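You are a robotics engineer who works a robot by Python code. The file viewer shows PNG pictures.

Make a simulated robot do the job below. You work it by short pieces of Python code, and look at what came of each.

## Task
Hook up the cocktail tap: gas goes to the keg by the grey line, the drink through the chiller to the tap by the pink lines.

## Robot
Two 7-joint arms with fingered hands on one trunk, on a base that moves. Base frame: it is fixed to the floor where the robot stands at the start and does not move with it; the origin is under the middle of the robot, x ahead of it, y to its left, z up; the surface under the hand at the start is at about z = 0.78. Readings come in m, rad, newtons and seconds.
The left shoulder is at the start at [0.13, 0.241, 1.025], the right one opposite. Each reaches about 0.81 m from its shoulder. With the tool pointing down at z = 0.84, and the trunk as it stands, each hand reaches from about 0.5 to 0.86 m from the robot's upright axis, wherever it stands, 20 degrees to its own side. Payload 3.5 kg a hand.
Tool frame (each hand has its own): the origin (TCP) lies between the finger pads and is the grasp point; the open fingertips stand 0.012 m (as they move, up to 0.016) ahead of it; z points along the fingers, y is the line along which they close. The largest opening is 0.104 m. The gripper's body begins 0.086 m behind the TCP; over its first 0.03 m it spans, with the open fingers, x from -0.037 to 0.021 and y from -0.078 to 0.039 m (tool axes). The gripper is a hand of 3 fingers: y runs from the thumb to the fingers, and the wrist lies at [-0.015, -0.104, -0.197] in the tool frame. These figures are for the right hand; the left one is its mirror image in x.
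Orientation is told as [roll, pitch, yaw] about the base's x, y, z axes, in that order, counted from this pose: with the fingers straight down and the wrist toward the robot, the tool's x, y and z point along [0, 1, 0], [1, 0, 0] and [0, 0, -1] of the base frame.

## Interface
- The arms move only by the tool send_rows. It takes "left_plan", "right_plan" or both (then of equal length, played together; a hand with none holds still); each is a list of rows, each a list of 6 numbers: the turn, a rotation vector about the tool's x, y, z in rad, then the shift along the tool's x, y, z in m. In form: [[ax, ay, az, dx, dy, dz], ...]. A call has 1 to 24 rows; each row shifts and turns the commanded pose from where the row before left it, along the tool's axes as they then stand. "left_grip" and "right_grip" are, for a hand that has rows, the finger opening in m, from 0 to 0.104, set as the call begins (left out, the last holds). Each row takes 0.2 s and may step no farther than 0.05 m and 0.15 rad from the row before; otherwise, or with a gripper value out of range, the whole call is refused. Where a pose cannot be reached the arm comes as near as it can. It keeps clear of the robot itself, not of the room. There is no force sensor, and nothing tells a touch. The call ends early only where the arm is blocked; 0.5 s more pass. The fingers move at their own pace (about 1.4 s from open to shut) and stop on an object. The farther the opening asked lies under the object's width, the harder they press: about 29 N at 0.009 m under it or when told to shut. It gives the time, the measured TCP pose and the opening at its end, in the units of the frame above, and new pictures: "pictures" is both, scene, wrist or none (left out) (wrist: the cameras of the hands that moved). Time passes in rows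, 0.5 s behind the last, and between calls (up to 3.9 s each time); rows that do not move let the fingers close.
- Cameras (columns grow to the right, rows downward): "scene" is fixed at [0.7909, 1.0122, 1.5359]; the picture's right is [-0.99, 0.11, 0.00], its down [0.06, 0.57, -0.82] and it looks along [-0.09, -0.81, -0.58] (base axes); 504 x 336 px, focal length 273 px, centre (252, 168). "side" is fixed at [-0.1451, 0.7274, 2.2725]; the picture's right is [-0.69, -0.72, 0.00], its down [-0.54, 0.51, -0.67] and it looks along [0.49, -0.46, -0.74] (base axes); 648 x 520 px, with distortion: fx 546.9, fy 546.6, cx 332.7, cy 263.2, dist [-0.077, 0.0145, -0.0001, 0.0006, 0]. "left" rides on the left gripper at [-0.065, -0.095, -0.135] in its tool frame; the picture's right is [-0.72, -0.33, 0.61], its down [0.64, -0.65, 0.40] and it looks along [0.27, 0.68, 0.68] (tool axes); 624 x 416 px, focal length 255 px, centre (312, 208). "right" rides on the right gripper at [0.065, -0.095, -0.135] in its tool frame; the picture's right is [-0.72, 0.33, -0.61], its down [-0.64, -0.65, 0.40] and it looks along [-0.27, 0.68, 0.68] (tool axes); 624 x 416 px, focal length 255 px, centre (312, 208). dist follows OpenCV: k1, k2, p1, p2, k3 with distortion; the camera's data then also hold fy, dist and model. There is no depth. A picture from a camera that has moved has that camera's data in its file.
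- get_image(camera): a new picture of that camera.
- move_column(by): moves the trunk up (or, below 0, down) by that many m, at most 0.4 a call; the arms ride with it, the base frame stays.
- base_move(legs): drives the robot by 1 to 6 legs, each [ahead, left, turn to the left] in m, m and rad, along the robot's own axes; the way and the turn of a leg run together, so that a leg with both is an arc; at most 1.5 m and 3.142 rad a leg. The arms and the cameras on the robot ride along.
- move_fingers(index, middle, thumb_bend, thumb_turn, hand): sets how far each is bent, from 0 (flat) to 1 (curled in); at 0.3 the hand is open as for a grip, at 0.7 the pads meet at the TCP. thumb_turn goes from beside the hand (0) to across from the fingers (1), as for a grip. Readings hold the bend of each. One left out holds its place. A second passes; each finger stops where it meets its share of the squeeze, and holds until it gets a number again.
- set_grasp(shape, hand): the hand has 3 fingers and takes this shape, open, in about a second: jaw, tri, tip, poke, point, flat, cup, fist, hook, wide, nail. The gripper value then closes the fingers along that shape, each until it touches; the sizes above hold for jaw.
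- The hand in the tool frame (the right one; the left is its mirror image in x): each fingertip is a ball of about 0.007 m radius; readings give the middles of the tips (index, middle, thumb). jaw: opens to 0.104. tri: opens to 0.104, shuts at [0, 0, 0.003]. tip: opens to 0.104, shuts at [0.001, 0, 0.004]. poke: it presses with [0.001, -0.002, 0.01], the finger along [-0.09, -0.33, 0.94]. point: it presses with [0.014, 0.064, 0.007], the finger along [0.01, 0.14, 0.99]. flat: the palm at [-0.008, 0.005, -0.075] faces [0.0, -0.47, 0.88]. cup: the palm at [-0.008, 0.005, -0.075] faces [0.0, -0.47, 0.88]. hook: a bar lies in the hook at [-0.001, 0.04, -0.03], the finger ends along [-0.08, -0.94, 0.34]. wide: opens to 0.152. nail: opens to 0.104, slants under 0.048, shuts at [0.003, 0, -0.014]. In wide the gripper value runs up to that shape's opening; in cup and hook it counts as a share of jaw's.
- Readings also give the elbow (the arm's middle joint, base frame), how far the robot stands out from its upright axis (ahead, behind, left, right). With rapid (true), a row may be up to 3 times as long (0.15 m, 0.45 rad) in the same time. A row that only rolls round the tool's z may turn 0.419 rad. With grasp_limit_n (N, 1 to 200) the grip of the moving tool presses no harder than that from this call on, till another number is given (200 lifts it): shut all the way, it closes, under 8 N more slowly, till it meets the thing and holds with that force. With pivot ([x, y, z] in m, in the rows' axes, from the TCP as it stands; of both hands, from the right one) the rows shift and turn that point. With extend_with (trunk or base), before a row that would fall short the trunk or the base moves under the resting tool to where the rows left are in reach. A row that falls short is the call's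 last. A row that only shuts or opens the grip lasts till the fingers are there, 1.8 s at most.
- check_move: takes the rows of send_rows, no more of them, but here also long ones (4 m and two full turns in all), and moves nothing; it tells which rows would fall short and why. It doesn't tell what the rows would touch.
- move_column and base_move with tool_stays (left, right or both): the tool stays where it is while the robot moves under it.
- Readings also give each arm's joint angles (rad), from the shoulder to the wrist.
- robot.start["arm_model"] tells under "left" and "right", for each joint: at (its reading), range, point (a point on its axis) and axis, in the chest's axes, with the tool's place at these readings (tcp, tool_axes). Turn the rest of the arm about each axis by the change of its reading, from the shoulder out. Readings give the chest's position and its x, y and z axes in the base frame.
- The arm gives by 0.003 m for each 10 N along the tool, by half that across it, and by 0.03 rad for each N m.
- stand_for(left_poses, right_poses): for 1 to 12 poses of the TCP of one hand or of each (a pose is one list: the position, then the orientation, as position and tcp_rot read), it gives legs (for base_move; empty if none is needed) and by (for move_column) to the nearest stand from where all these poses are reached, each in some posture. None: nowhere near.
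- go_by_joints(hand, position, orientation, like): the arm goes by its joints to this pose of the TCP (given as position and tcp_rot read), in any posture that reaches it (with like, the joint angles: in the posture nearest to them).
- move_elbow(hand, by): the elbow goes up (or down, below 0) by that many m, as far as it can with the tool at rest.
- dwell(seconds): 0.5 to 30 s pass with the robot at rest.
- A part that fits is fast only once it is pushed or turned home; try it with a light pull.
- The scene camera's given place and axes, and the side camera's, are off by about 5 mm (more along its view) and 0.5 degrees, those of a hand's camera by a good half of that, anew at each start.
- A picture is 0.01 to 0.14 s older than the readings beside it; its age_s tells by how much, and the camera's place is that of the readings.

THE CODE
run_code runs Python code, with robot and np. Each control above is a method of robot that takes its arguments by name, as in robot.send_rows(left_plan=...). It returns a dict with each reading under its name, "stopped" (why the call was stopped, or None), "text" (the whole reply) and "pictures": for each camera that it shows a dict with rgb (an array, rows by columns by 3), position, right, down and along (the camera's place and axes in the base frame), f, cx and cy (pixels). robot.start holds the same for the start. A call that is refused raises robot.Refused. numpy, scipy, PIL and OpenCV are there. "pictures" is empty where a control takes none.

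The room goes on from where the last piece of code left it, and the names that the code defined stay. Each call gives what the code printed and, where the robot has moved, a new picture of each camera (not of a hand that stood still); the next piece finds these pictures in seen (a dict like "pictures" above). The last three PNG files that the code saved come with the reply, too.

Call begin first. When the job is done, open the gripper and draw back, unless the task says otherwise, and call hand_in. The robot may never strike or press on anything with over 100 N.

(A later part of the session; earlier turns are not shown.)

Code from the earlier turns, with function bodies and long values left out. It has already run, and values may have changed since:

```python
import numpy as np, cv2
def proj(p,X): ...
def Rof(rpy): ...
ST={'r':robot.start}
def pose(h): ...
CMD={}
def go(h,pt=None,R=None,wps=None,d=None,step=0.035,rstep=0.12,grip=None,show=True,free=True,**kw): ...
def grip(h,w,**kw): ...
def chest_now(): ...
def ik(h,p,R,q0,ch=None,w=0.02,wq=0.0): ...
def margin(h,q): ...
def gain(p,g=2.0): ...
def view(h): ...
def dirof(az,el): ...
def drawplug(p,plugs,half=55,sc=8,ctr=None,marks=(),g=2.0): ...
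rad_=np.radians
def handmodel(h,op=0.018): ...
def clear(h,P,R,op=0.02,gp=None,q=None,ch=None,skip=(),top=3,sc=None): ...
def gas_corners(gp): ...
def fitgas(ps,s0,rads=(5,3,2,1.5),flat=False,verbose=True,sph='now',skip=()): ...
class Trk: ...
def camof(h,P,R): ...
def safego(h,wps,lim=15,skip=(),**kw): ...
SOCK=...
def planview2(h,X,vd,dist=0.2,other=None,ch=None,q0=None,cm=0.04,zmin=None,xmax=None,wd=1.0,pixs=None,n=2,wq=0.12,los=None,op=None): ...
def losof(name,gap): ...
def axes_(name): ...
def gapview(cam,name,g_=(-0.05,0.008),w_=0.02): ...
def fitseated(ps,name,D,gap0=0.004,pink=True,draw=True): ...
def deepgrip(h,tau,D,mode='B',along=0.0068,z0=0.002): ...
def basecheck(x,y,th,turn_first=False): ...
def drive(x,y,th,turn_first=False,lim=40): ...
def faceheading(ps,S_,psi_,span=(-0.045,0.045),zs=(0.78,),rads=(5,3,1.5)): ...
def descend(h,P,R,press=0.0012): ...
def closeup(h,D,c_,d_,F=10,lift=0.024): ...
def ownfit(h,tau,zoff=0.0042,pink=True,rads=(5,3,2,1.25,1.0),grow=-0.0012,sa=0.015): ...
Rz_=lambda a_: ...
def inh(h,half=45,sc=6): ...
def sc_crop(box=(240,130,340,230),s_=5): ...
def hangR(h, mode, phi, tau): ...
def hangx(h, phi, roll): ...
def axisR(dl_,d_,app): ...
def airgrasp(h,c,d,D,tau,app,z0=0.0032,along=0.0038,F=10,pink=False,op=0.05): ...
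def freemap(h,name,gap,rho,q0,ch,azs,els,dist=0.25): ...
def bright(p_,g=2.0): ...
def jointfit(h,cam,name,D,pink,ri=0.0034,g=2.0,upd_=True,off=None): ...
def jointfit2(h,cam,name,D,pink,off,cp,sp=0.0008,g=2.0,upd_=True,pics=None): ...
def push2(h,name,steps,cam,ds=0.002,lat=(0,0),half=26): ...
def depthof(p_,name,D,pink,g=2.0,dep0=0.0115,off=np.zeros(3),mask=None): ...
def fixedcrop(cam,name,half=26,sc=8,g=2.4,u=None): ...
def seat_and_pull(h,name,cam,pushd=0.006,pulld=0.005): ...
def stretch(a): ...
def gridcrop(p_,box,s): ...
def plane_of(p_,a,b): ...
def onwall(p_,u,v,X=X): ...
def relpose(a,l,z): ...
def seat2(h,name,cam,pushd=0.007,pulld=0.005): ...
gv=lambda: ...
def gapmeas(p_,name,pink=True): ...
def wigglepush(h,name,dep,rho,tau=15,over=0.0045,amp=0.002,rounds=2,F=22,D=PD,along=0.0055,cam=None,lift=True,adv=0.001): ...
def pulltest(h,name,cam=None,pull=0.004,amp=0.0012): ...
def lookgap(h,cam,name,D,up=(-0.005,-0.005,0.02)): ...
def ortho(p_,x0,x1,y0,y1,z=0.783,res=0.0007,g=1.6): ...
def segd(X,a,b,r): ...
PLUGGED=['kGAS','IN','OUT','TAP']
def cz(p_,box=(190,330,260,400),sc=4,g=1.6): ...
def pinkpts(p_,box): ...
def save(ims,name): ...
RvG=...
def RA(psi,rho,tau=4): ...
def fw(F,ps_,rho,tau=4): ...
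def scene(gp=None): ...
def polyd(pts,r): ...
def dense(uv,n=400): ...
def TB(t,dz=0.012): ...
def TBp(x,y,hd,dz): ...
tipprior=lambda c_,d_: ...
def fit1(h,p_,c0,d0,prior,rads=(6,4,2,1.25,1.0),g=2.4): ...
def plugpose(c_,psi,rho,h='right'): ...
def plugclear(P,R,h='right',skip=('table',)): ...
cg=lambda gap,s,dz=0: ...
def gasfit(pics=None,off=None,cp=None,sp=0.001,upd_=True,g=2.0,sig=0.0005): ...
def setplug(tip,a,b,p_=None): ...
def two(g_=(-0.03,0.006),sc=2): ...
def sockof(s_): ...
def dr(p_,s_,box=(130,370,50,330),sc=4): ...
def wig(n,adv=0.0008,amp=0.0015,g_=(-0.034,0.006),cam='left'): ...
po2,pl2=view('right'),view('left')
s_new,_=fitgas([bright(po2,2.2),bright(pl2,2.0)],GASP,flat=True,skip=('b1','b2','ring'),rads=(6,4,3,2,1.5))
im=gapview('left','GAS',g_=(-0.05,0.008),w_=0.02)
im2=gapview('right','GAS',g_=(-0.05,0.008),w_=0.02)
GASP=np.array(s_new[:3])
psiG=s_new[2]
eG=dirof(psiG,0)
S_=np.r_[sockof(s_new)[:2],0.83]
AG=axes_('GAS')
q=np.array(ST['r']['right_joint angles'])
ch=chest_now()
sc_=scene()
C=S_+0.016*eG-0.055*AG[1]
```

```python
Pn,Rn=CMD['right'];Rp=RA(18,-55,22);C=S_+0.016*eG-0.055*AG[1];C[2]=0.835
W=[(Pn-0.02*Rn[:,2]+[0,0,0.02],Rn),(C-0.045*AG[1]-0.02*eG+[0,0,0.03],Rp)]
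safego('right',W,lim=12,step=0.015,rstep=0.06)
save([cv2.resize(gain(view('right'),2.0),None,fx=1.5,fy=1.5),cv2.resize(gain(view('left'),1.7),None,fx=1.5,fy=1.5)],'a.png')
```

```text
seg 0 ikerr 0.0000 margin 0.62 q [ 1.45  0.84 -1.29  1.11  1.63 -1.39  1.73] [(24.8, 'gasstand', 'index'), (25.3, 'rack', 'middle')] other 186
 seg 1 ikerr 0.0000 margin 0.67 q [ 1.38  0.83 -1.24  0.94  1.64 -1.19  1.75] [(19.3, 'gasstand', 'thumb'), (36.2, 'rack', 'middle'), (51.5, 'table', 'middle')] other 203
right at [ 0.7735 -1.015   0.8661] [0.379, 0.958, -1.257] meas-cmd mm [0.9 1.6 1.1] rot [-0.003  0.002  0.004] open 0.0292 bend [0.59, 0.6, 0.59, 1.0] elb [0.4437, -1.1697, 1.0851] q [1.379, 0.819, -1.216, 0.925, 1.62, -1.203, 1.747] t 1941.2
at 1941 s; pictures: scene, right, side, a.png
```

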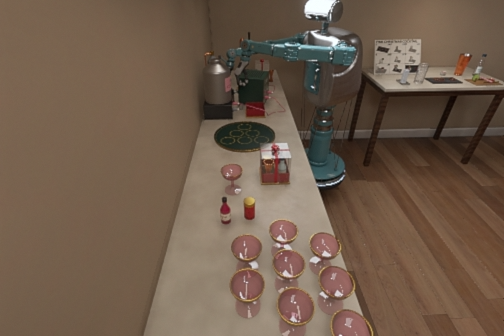

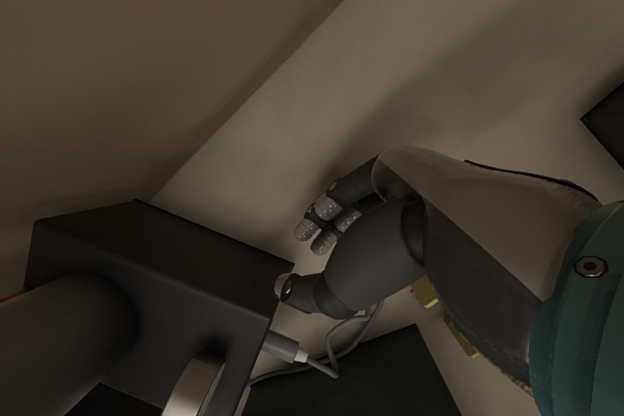

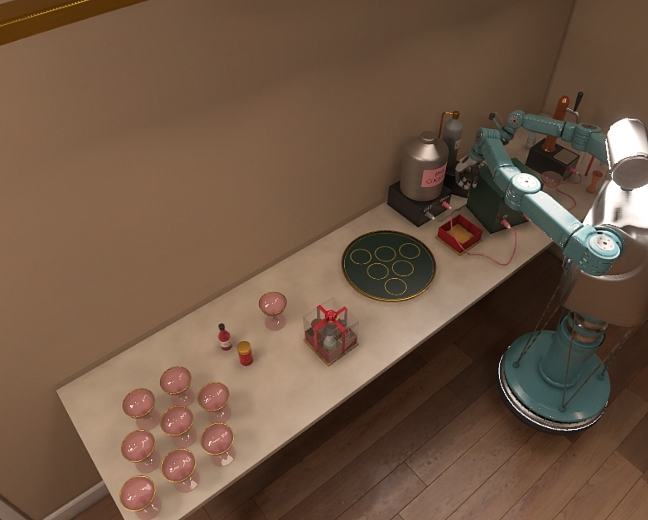

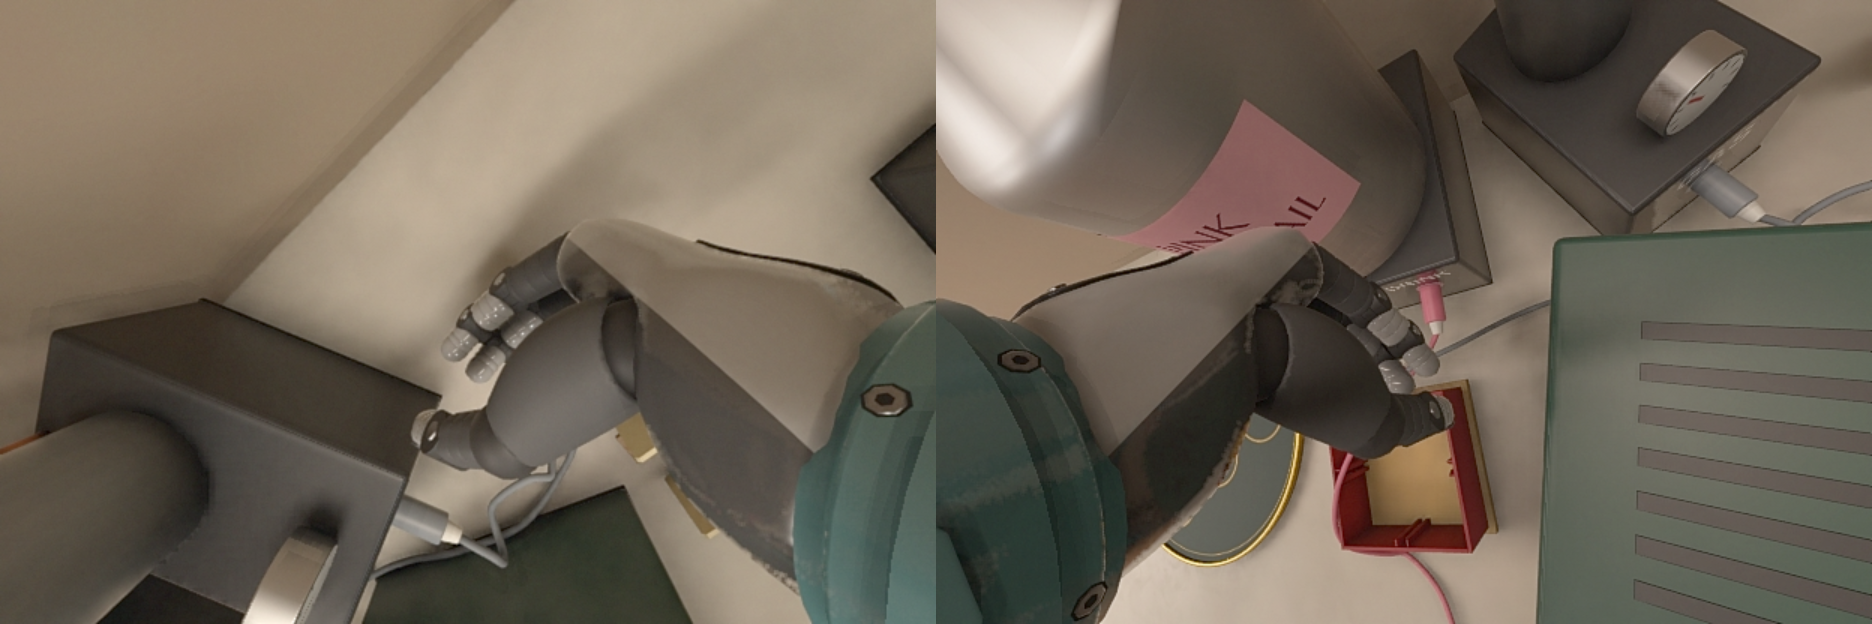

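```python
grip('right',0.0,grasp_limit_n=15)
P0=C-0.022*AG[1]
safego('right',[(C-0.035*AG[1],Rp),(P0,Rp)],lim=4,step=0.012)
def standnow(rads=(5,3,2,1.5)):
    global GASP
    pl_=view('left');s_,t_=fitgas([bright(pl_,2.0)],GASP,flat=True,skip=('b1','b2','ring'),rads=rads,verbose=False);GASP=np.array(s_[:3]);return t_[:40]
print(standnow())
for k in range(9):
    go('right',d=0.002*AG[1],show=False,free=False)
    ex=AG@(CMD['right'][0]-pose('right')[0])
    print('at',np.round(AG@(pose('right')[0]-C)*1000,1),'cmd-meas',np.round(ex*1000,1),np.round(np.array(ST['r']['right_fingertips'])[2]*1000,1),standnow() if k>2 else '')
    if np.linalg.norm(ex)>0.009: break
```

```text
right at [ 0.7737 -1.0152  0.8652] [0.379, 0.954, -1.256] meas-cmd mm [ 0.8  0.9 -0.1] rot [-0.006  0.     0.004] open 0.0 bend [0.7, 0.71, 0.7, 1.0] elb [0.4449, -1.1725, 1.0835] q [1.381, 0.813, -1.216, 0.92, 1.618, -1.203, 1.744] t 1942.9
  tips [[0.0058, 0.0019, 0.0044], [-0.0111, 0.0034, 0.0029], [-0.0015, -0.0071, 0.0025]]
 seg 0 ikerr 0.0001 margin 0.71 q [ 1.36  0.7  -1.22  0.75  1.62 -1.16  1.67] [(21.3, 'gasstand', 'thumb'), (28.8, 'table', 'middle')] other 238
 seg 1 ikerr 0.0001 margin 0.79 q [ 1.35  0.71 -1.22  0.82  1.6  -1.14  1.73] [(8.3, 'gasstand', 'thumb'), (28.8, 'table', 'middle')] other 226
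right at [ 0.7822 -0.9871  0.8354] [0.379, 0.955, -1.257] meas-cmd mm [-0.1  0.6  0.4] rot [-0.006  0.001  0.004] open 0.0 bend [0.71, 0.72, 0.72, 1.0] elb [0.4543, -1.1424, 1.0693] q [1.349, 0.707, -1.215, 0.81, 1.593, -1.15, 1.724] t 1944.5
gas shift mm [ 10.6 -43.1] turn 27.6 til
at [ -0.9 -19.9   0.1] cmd-meas [0.9 0.1 0. ] [-0.9 -3.4  1.5] 
at [  0.6 -19.2  -0.3] cmd-meas [-0.6  1.3  0.4] [-0.9 -3.4  1.5] 
at [  1.7 -16.8   1.3] cmd-meas [-1.7  1.  -1.2] [-0.9 -3.4  1.5] 
at [  0.2 -14.7   1.4] cmd-meas [-0.1  0.9 -1.3] [-0.9 -3.4  1.5] gas shift mm [ 11.2 -43.8] turn 28.1 til
at [  0.2 -15.    1.1] cmd-meas [-0.2  3.1 -1. ] [-1.4 -6.4  2.3] gas shift mm [ 11.3 -43.1] turn 28.1 til
at [  0.3 -14.8   1.3] cmd-meas [-0.2  5.  -1.2] [-1.  -4.3  1.4] gas shift mm [ 10.4 -42.6] turn 28.2 til
at [  0.  -14.6   1.5] cmd-meas [-0.   6.7 -1.4] [-1.  -4.3  1.4] gas shift mm [ 11.1 -43.1] turn 28.0 til
at [ -1.2 -13.    0. ] cmd-meas [1.3 7.1 0.1] [-1.  -4.3  1.4] gas shift mm [ 10.5 -41.9] turn 27.1 til
at [ -0.3 -12.4   0.7] cmd-meas [ 0.4  8.5 -0.6] [-1.  -4.3  1.4] gas shift mm [ 10.8 -42.1] turn 27.1 til
at 1949 s; pictures: scene, right, side
```

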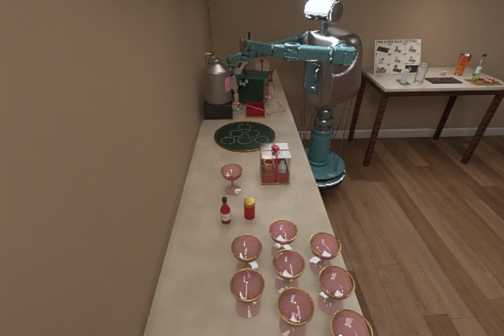

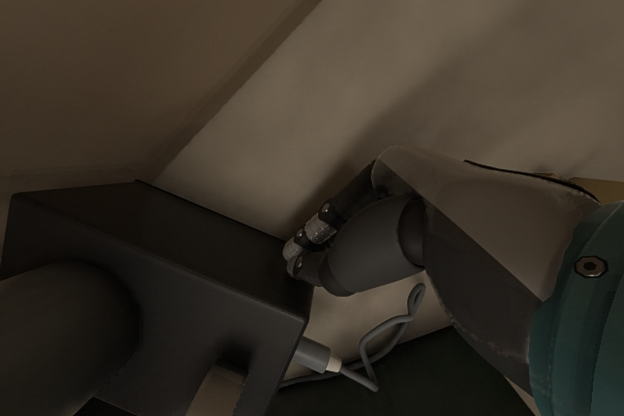

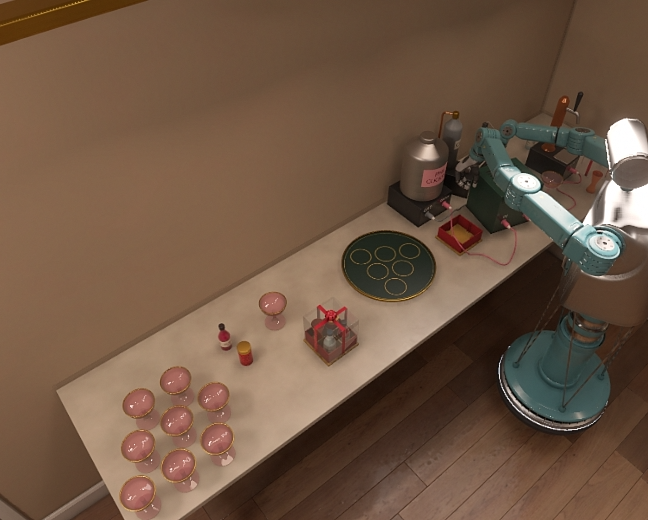

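```python
for k in range(7):
    go('right',d=0.002*AG[1],show=False,free=False)
    ex=AG@(CMD['right'][0]-pose('right')[0])
    print('at',np.round(AG@(pose('right')[0]-C)*1000,1),'cmd-meas',np.round(ex*1000,1),standnow())
    if np.linalg.norm(ex)>0.0105: break
```

```text
at [-0.8 -8.9 -0.2] cmd-meas [0.8 7.1 0.3] gas shift mm [ 10.2 -40.9] turn 26.2 til
at [-1.8 -7.7  0.3] cmd-meas [ 1.8  7.8 -0.2] gas shift mm [  9.  -39.7] turn 25.3 til
at [-1.6 -6.5  1.5] cmd-meas [ 1.6  8.7 -1.4] gas shift mm [  8.7 -38.7] turn 24.6 til
at [-3.7 -5.2  0.5] cmd-meas [ 3.7  9.4 -0.4] gas shift mm [  8.5 -37.7] turn 24.0 til
at [-2.9 -1.5  0.1] cmd-meas [2.9 7.6 0. ] gas shift mm [  8.3 -36.6] turn 23.4 til
at [-3.  -0.4  0.9] cmd-meas [ 3.   8.6 -0.8] gas shift mm [  8.3 -35.6] turn 22.7 til
at [-2.4  0.6  0.9] cmd-meas [ 2.5  9.5 -0.8] gas shift mm [  8.1 -35. ] turn 22.4 til
at 1953 s; pictures: scene, right, side
```

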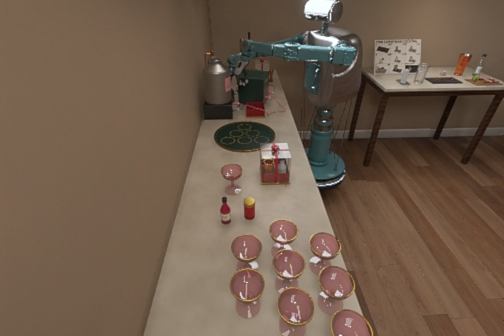

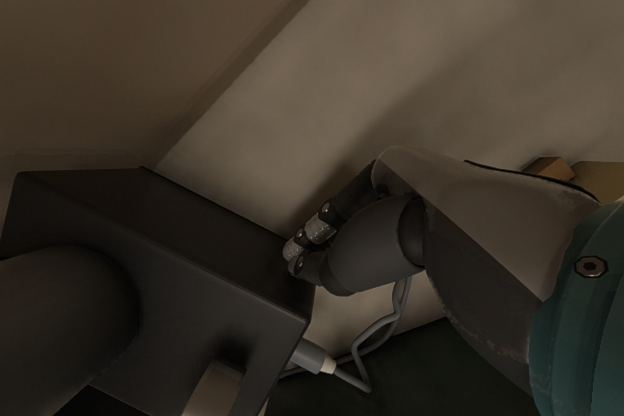

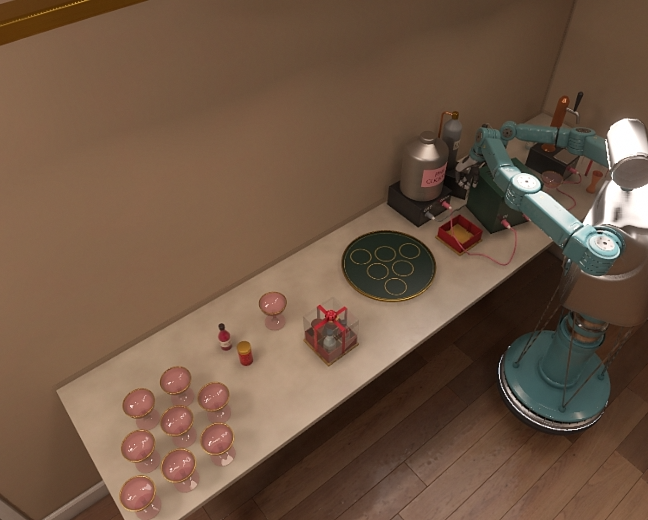

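```python
go('right',d=-0.012*AG[1],step=0.003,show=False,free=False);go('right',d=-0.03*AG[1]+[0,0,0.02]-0.01*eG,step=0.012)
po2,pl2=view('right'),view('left')
s_new,_=fitgas([bright(po2,2.2),bright(pl2,2.0)],GASP,flat=False,skip=('b1','b2','ring'),rads=(6,4,3,2,1.5))
GASP=np.array(s_new[:3]);psiG=s_new[2];eG=dirof(psiG,0);S_=np.r_[sockof(GASP)[:2],0.83];SOCK['GAS']=(S_,psiG);AG=axes_('GAS')
print(gas_corners(GASP),'ferrule end to chiller',scene()['chiller']((S_-0.04*eG)[None]))
im=gapview('left','GAS',g_=(-0.05,0.008),w_=0.02)
save([im,drawplug(pl2,[],half=48,sc=6,g=2.0,ctr=S_-0.015*eG),drawplug(po2,[],half=48,sc=6,g=2.4,ctr=S_-0.03*eG)],'a.png')
```

```text
right at [ 0.7766 -0.9998  0.8547] [0.386, 0.961, -1.257] meas-cmd mm [-0.3  0.8 -0.4] rot [ 0.003 -0.001 -0.003] open 0.0 bend [0.71, 0.71, 0.71, 1.0] elb [0.4458, -1.1639, 1.078] q [1.374, 0.785, -1.243, 0.911, 1.623, -1.166, 1.763] t 1955.5
gas shift mm [  7.8 -34.1] turn 22.9 tilt [-0.51  0.48] lift {'FL': 2.8, 'FR': 3.8, 'BL': 1.3, 'BR': 2.3} n 117 res 0.35
{'FL': array([ 0.7163, -0.8547]), 'FR': array([ 0.7491, -0.9597]), 'BL': array([ 0.8881, -0.801 ]), 'BR': array([ 0.9209, -0.906 ]), 'S': array([ 0.7327, -0.9072])} ferrule end to chiller [0.0293]
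at 1955 s; pictures: scene, right, side, a.png
```

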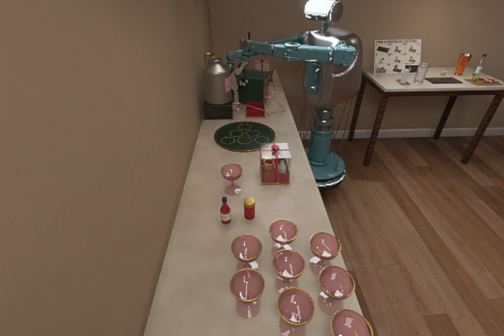

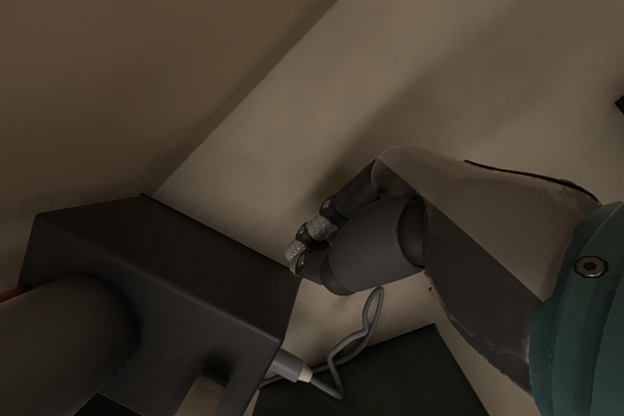

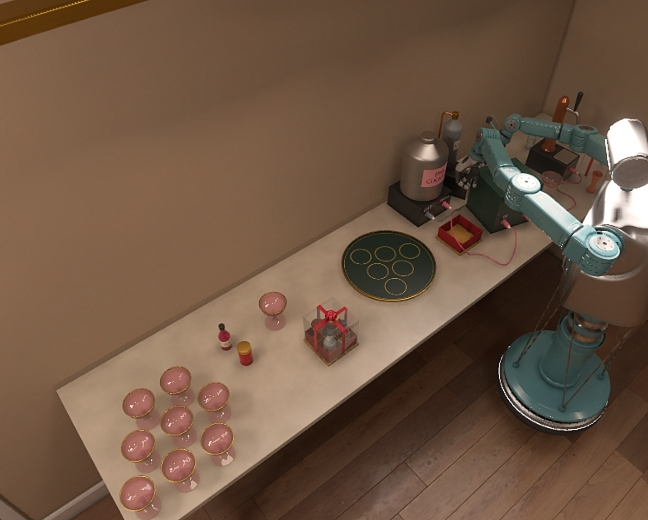

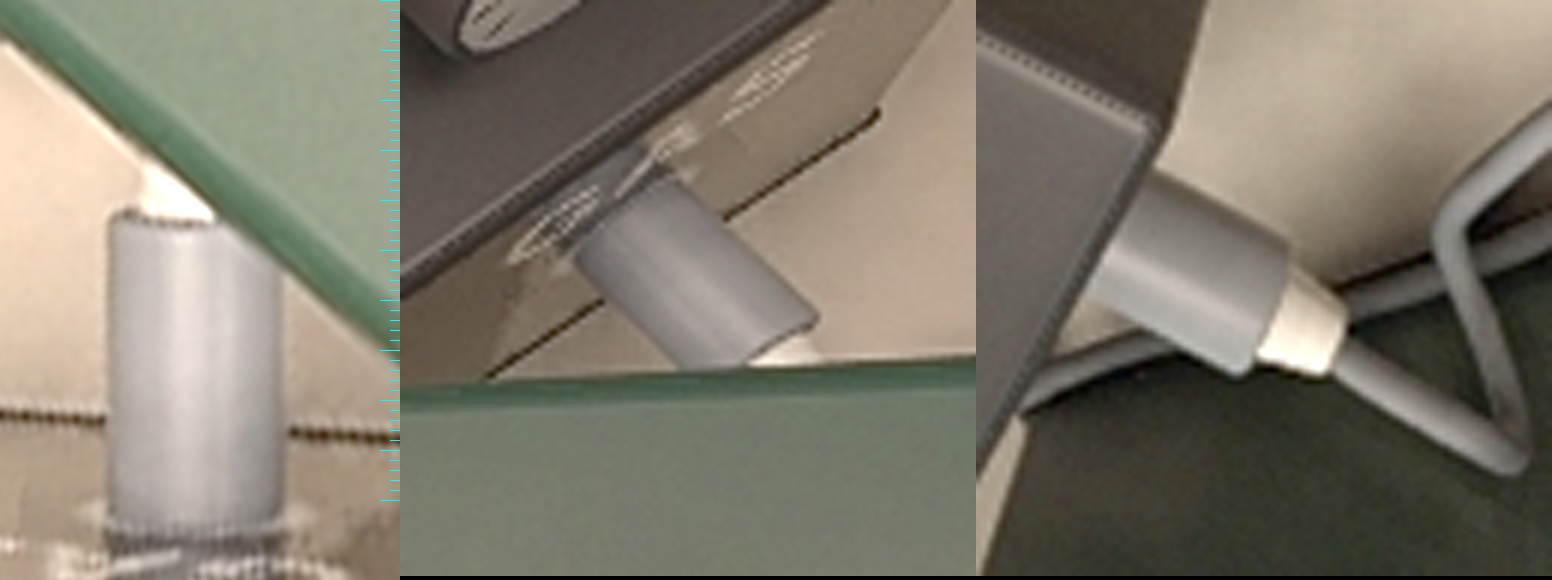

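```python
pA=po2
W=[(CMD['right'][0]+[0,-0.03,0.04],Rp),(np.array([0.775,-1.058,0.90]),Rof([-0.05,0.15,0.0])),(np.array([0.775,-1.058,0.885]),Rof([-0.09,0.13,0.99]))]
ok=safego('right',W,lim=20)
pB=view('right')
save([cv2.resize(gain(pB,1.8),None,fx=2.5,fy=2.5,interpolation=cv2.INTER_CUBIC)],'a.png')
```

```text
seg 0 ikerr 0.0000 margin 0.75 q [ 1.44  0.85 -1.22  0.93  1.64 -1.26  1.74] [(43.0, 'gasstand', 'thumb'), (62.2, 'table', 'middle'), (69.7, 'rack', 'middle')] other 236
 seg 1 ikerr 0.0000 margin 0.71 q [ 1.59  0.86 -1.46  1.19  1.17 -1.14  0.59] [(69.6, 'gasstand', 'thumb'), (77.7, 'tower', 'forearm'), (79.1, 'wall', 'index')] other 133
 seg 2 ikerr 0.0001 margin 0.84 q [ 1.5   0.8  -1.27  0.87  1.67 -1.13 -0.84] [(72.7, 'gasstand', 'index'), (73.3, 'chiller', 'camera'), (77.2, 'tower', 'elbow')] other 140
right at [ 0.7749 -1.0571  0.8835] [-0.093, 0.126, 0.994] meas-cmd mm [-0.1  0.9 -1.5] rot [ 0.002 -0.005  0.004] open 0.0 bend [0.71, 0.71, 0.71, 1.0] elb [0.4541, -1.1619, 1.1086] q [1.51, 0.798, -1.316, 0.866, 1.712, -1.105, -0.855] t 1961.7
at 1962 s; pictures: scene, right, side, a.png
```

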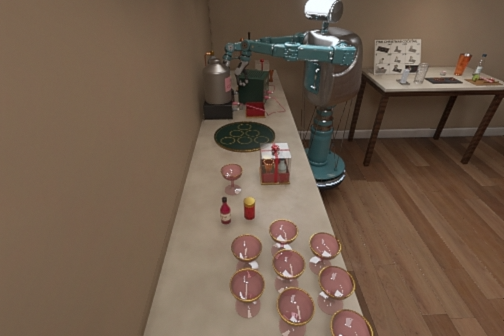

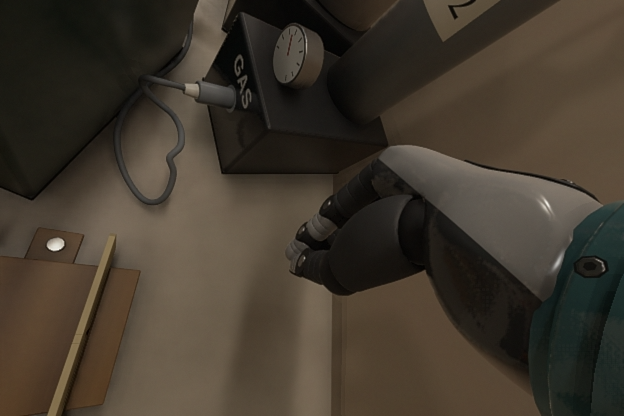

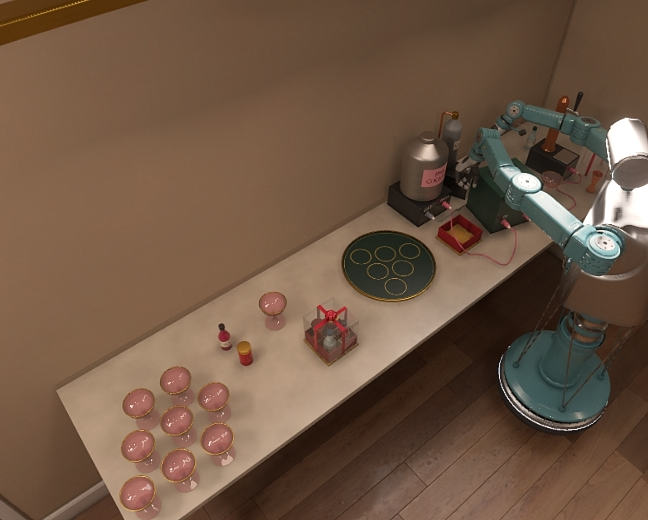

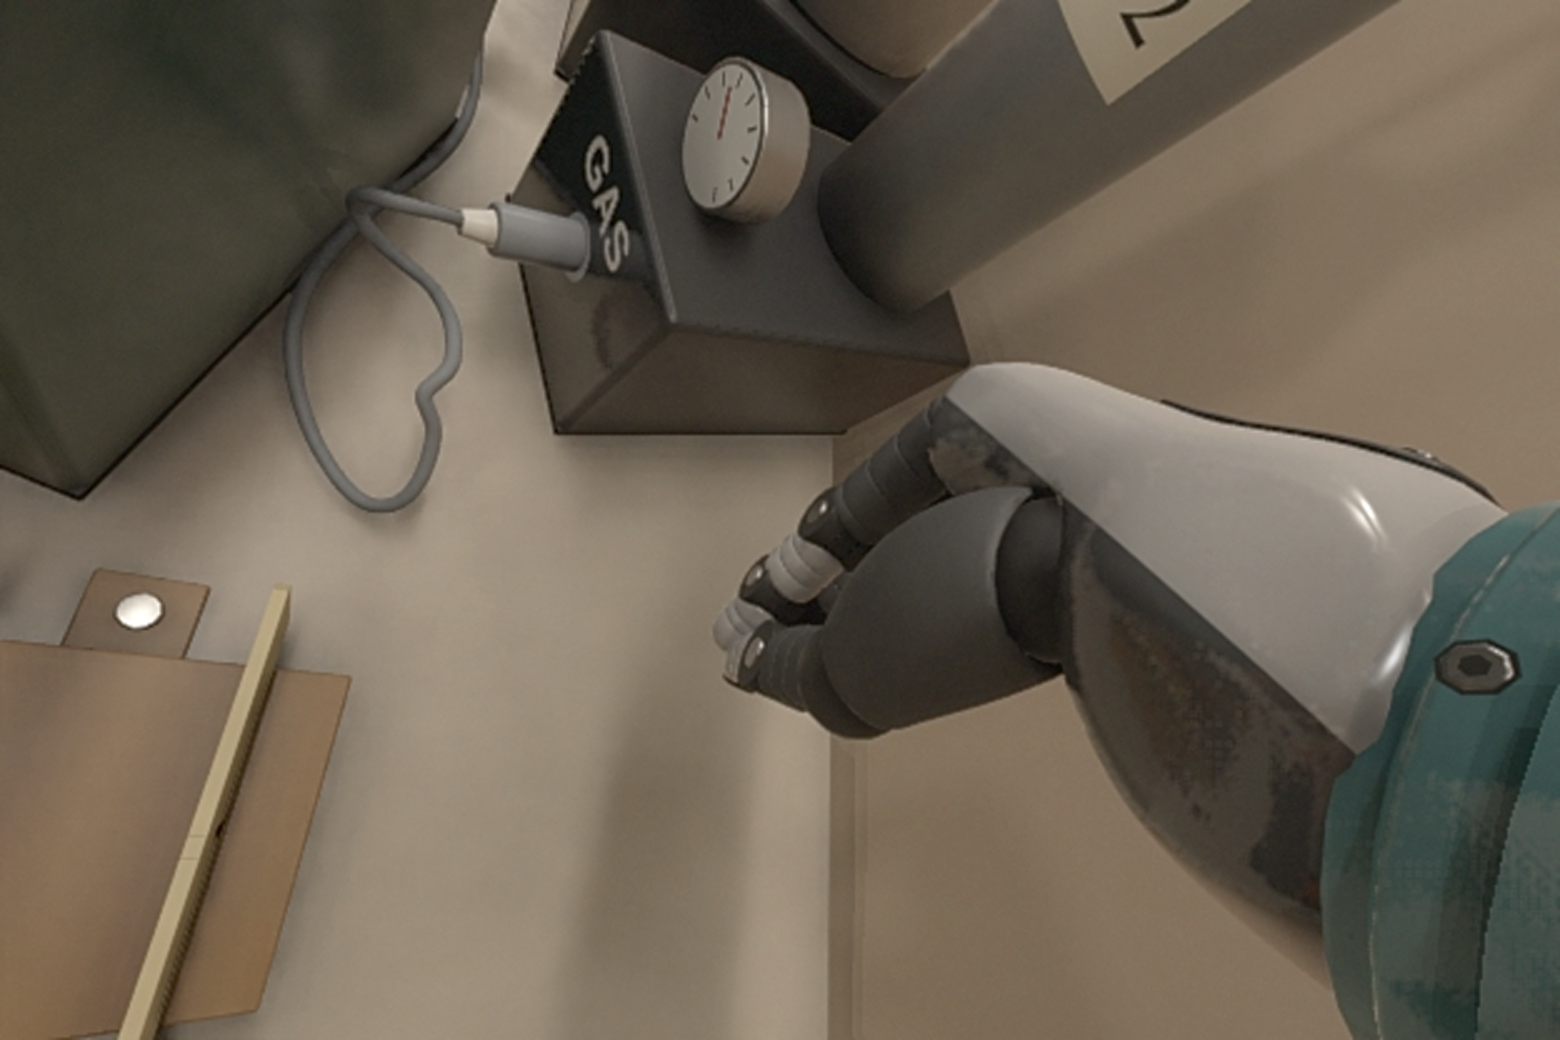

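```python
s_,_=fitgas([bright(pB,2.0),bright(view('left'),2.0)],GASP,flat=True,skip=('b1','b2'),rads=(4,3,2,1.5))
def plugX(nm):
    S,ps=SOCK[nm];return S-0.01*dirof(ps,0),ps
for nm in SOCK: print(nm,np.round(SOCK[nm][0],4),round(np.degrees(SOCK[nm][1]),1))
Xk=(plugX('kGAS')[0]+plugX('DRINK')[0])/2
o=planview2('left',plugX('kGAS')[0],dirof(rad_(-60),rad_(-65)),dist=0.2,cm=0.04,los=losof('kGAS',0.01),n=3)
```

```text
gas shift mm [  8.8 -35.1] turn 22.0 tilt [0. 0.] lift {'FL': 1.8, 'FR': 1.8, 'BL': 1.8, 'BR': 1.8} n 183 res 0.40
kGAS [ 0.7408 -0.6301  0.8303] -4.3
DRINK [ 0.7337 -0.7256  0.8299] -4.3
IN [ 0.5082 -0.8129  0.8298] -19.9
OUT [ 0.4737 -0.9113  0.8293] -19.9
TAP [ 0.4961 -1.3037  0.8298] -1.0
GAS [ 0.7327 -0.9072  0.83  ] 17.3
view left P [ 0.64  -0.512  0.852] rpy [-0.01  0.63  0.71] q [ 1.6   0.2  -1.58  0.59  1.52 -1.42  0.91] pix [514. 120.] dist 0.209 az/el [-58. -66.] cost 2.03 occ [1 1 1] [(39.7, 'tray', 'middle'), (54.7, 'table', 'middle')] other 371
view left P [ 0.668 -0.705  0.93 ] rpy [-1.99  1.25 -0.33] q [ 1.19  0.28 -0.97  0.97  1.89 -1.07  1.55] pix [242.  79.] dist 0.211 az/el [-63. -65.] cost 2.03 occ [1 1 1] [(39.9, 'redbox', 'middle'), (47.8, 'plugkGAS', 'index')] other 306
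view left P [ 0.713 -0.533  0.852] rpy [-0.35  0.35  0.33] q [ 1.51  0.2  -1.33  0.55  1.41 -1.07  0.61] pix [451. 221.] dist 0.217 az/el [-56. -66.] cost 2.04 occ [1 1 1] [(39.0, 'tray', 'middle'), (50.1, 'kegstand', 'index')] other 371
at 1962 s; pictures: none, as the robot has not moved
```

```python
Rv=Rof([-0.15,0.35,0.45]);Pv=np.array([0.675,-0.56,0.895])
cam=camof('left',Pv,Rv);print(cam['position'],[np.round(proj(cam,plugX(n)[0])) for n in('kGAS','DRINK')])
ok=safego('left',[(np.array([0.60,-0.69,1.02]),RvG),(np.array([0.62,-0.56,0.98]),Rv),(Pv,Rv)],lim=25)
if ok:
    ims=[gapview('left',n,g_=(-0.05,0.008),w_=0.02) for n in('kGAS','DRINK')]
    save(ims+[drawplug(gapview.last,[],half=36,sc=8,g=1.8,ctr=plugX(n)[0]) for n in('kGAS','DRINK')],'a.png')
```

```text
[ 0.6582 -0.616   1.0663] [array([412., 191.]), array([544., 176.])]
 seg 0 ikerr 0.0002 margin 0.19 q [ 1.91  0.09 -1.53  1.19  1.46 -1.63  1.27] [(43.7, 'keg', 'index'), (47.5, 'chiller', 'thumb')] other 247
 seg 1 ikerr 0.0000 margin 0.40 q [ 1.81  0.49 -1.54  1.4   1.39 -1.41  1.24] [(78.6, 'keg', 'index'), (111.7, 'chiller', 'thumb'), (133.8, 'redbox', 'index')] other 340
 seg 2 ikerr 0.0001 margin 0.62 q [ 1.66  0.3  -1.57  1.01  1.34 -1.24  1.06] [(53.7, 'kegstand', 'index'), (59.8, 'redbox', 'thumb'), (119.2, 'keg', 'index')] other 371
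left at [ 0.6753 -0.5605  0.892 ] [-0.149, 0.353, 0.453] meas-cmd mm [ 0.3 -0.5 -3. ] rot [-0.     0.003  0.003] open 0.0093 bend [0.66, 0.66, 0.67, 1.0] elb [0.3705, -0.4244, 1.132] q [1.669, 0.305, -1.592, 1.012, 1.351, -1.229, 1.065] t 1964.1
at 1964 s; pictures: scene, left, side, a.png
```

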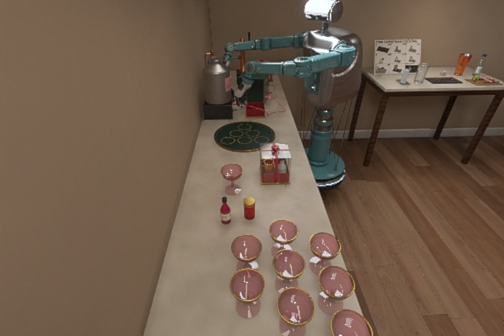

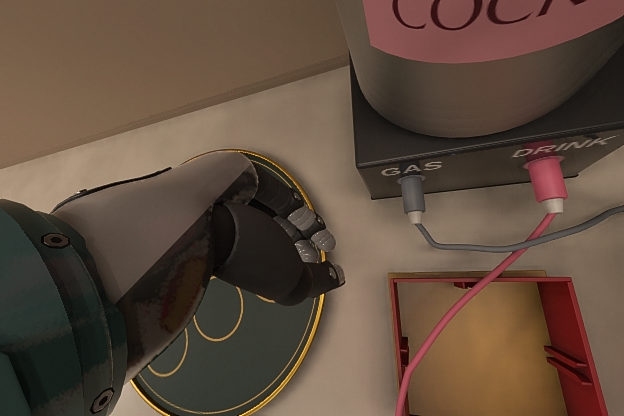

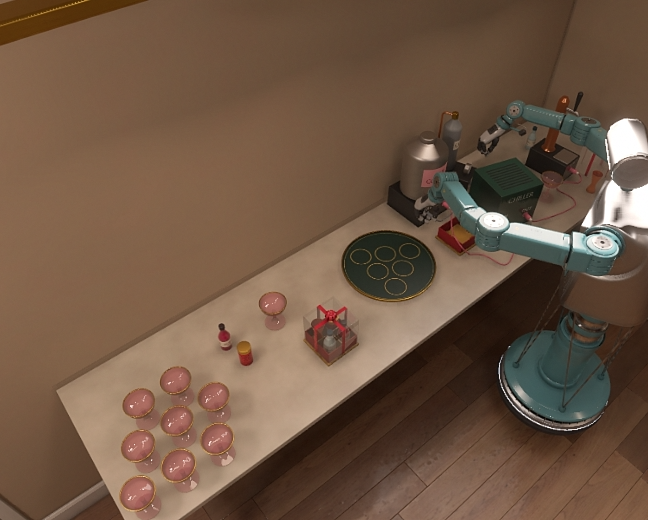

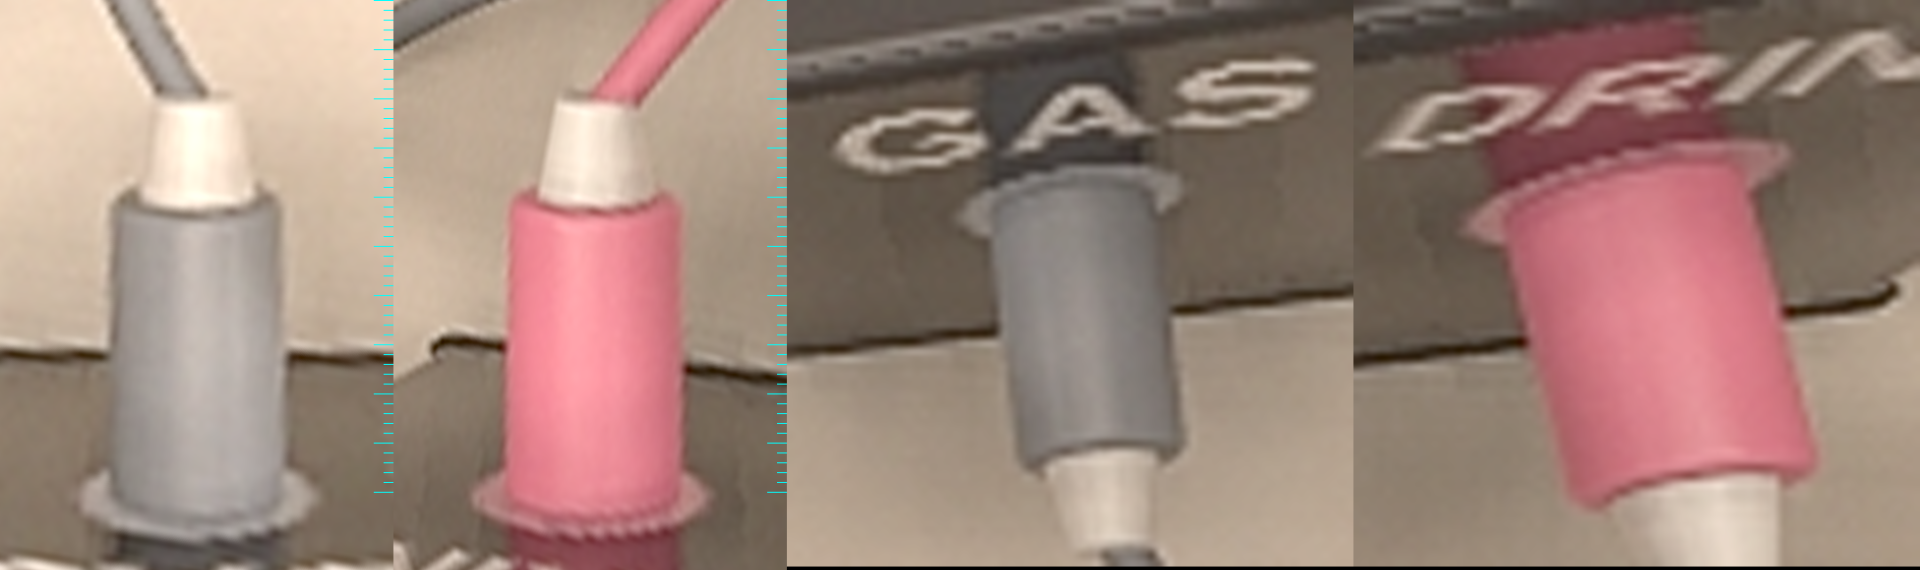

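```python
def losS(nm):
    S,ps=SOCK[nm];e_=dirof(ps,0);return np.array([S-0.003*e_+[0,0,0.012],S-0.03*e_+[0,0,0.012]])
Xc=(plugX('IN')[0]+plugX('OUT')[0])/2
oL=planview2('left',Xc,dirof(rad_(-80),rad_(-62)),dist=0.24,cm=0.06,zmin=0.92,los=np.r_[losS('IN'),losS('OUT')],n=3)
oR=planview2('right',plugX('TAP')[0],dirof(rad_(-60),rad_(-62)),dist=0.22,cm=0.06,zmin=0.92,los=losS('TAP'),n=3)
```

```text
view left P [ 0.358 -0.84   0.924] rpy [-1.55  1.03 -0.78] q [ 1.07  0.37 -1.27  1.82  1.81 -1.12  1.45] pix [243.  80.] dist 0.240 az/el [-80. -62.] cost 0.02 occ [0 0 0 0] [(59.1, 'plugIN', 'middle'), (66.1, 'chiller', 'palm')] other 254
view left P [ 0.365 -0.802  0.918] rpy [-0.26  1.28  0.74] q [ 1.45  0.45 -1.54  1.99  1.75 -1.12  2.2 ] pix [392.  88.] dist 0.252 az/el [-84. -62.] cost 0.06 occ [0 0 0 0] [(79.3, 'plugIN', 'index'), (96.6, 'chiller', 'camera')] other 282
view left P [ 0.507 -0.683  0.915] rpy [ 0.01  0.38 -0.18] q [ 1.8   0.34 -1.7   1.77  1.37 -1.34  1.08] pix [521. 117.] dist 0.277 az/el [-79. -64.] cost 0.14 occ [0 0 0 0] [(59.2, 'chiller', 'index'), (65.3, 'redbox', 'middle')] other 296
view right P [ 0.611 -1.211  0.928] rpy [-0.3   0.9   1.72] q [ 1.69  1.41 -1.59  1.91  1.21 -1.42 -1.19] pix [104. 126.] dist 0.262 az/el [-102.  -66.] cost 0.64 occ [0 0] [(58.2, 'tapstand', 'index'), (58.7, 'glass1', 'index')] other 371
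view right P [ 0.58  -1.221  0.933] rpy [-0.01  0.91  1.47] q [ 1.84  1.28 -1.75  1.7   1.38 -1.66 -0.85] pix [169. 223.] dist 0.295 az/el [-104.  -62.] cost 1.05 occ [0 0] [(56.9, 'tower', 'forearm'), (58.0, 'tapstand', 'middle')] other 371
view right P [ 0.6   -1.171  0.915] rpy [0.12 0.73 1.42] q [ 1.74  1.14 -1.64  1.47  1.58 -1.62 -0.8 ] pix [113. 310.] dist 0.309 az/el [-114.  -55.] cost 1.79 occ [0 0] [(52.8, 'tower', 'forearm'), (58.3, 'glass1', 'index')] other 371
at 1964 s; pictures: none, as the robot has not moved
```

```python
Rl=oL[2][1];Pl=oL[2][0]+[0,0,0.01]
ok=safego('left',[(np.array([0.62,-0.57,0.95]),Rv),(Pl+[0,0.02,0.03],Rl),(Pl,Rl)],lim=35)
ims=[];im2=[]
if ok:
    for n in('IN','OUT'): ims.append(gapview('left',n,g_=(-0.05,0.008),w_=0.02));im2.append(drawplug(gapview.last,[],half=36,sc=6,g=1.8,ctr=plugX(n)[0]))
Rr=oR[0][1];Pr=oR[0][0]+[0,0.01,0.025]
ok=safego('right',[(np.array([0.74,-1.09,0.97]),Rof([-0.09,0.3,1.1])),(np.array([0.66,-1.15,0.98]),Rof([-0.2,0.7,1.5])),(Pr,Rr)],lim=35)
if ok:
    ims.append(gapview('right','TAP',g_=(-0.05,0.008),w_=0.02));im2.append(drawplug(gapview.last,[],half=36,sc=6,g=1.8,ctr=plugX('TAP')[0]))
save(ims,'a.png');save(im2,'b.png')
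```

```text
seg 0 ikerr 0.0001 margin 0.64 q [ 1.77  0.48 -1.57  1.41  1.36 -1.36  1.28] [(66.4, 'redbox', 'index'), (68.5, 'kegstand', 'index'), (119.2, 'keg', 'index')] other 371
 seg 1 ikerr 0.0000 margin 0.57 q [ 1.82  0.4  -1.59  1.8   1.42 -1.43  1.02] [(81.2, 'chiller', 'index'), (99.9, 'redbox', 'middle'), (118.0, 'keg', 'index')] other 310
 seg 2 ikerr 0.0000 margin 0.59 q [ 1.78  0.34 -1.63  1.77  1.36 -1.39  1.07] [(59.9, 'chiller', 'index'), (75.1, 'redbox', 'middle')] other 295
left at [ 0.5069 -0.6824  0.9246] [0.011, 0.382, -0.183] meas-cmd mm [-0.5  0.7 -0.3] rot [ 0.    -0.002 -0.004] open 0.0093 bend [0.66, 0.66, 0.67, 1.0] elb [0.3643, -0.4123, 1.1591] q [1.766, 0.351, -1.621, 1.778, 1.349, -1.4, 1.059] t 1966.7
 seg 0 ikerr 0.0000 margin 0.59 q [ 1.71  0.87 -1.36  0.98  1.65 -1.42 -0.84] [(76.1, 'tower', 'forearm'), (83.8, 'gasstand', 'index'), (108.6, 'rack', 'index')] other 296
 seg 1 ikerr 0.0000 margin 0.40 q [ 1.78  1.12 -1.48  1.54  1.45 -1.6  -1.01] [(60.8, 'tower', 'forearm'), (69.6, 'chiller', 'index')] other 302
 seg 2 ikerr 0.0000 margin 0.42 q [ 1.72  1.4  -1.54  1.93  1.25 -1.5  -1.18] [(62.5, 'tower', 'forearm'), (72.1, 'chiller', 'middle'), (74.0, 'glass1', 'index')] other 306
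right at [ 0.6094 -1.2008  0.9519] [-0.308, 0.899, 1.712] meas-cmd mm [-1.9  0.1 -0.6] rot [ 0.002 -0.004  0.001] open 0.0 bend [0.71, 0.71, 0.71, 1.0] elb [0.3251, -1.2897, 1.1523] q [1.67, 1.403, -1.497, 1.941, 1.234, -1.504, -1.176] t 1969.5
at 1969 s; pictures: scene, right, left, side, a.png, b.png
```

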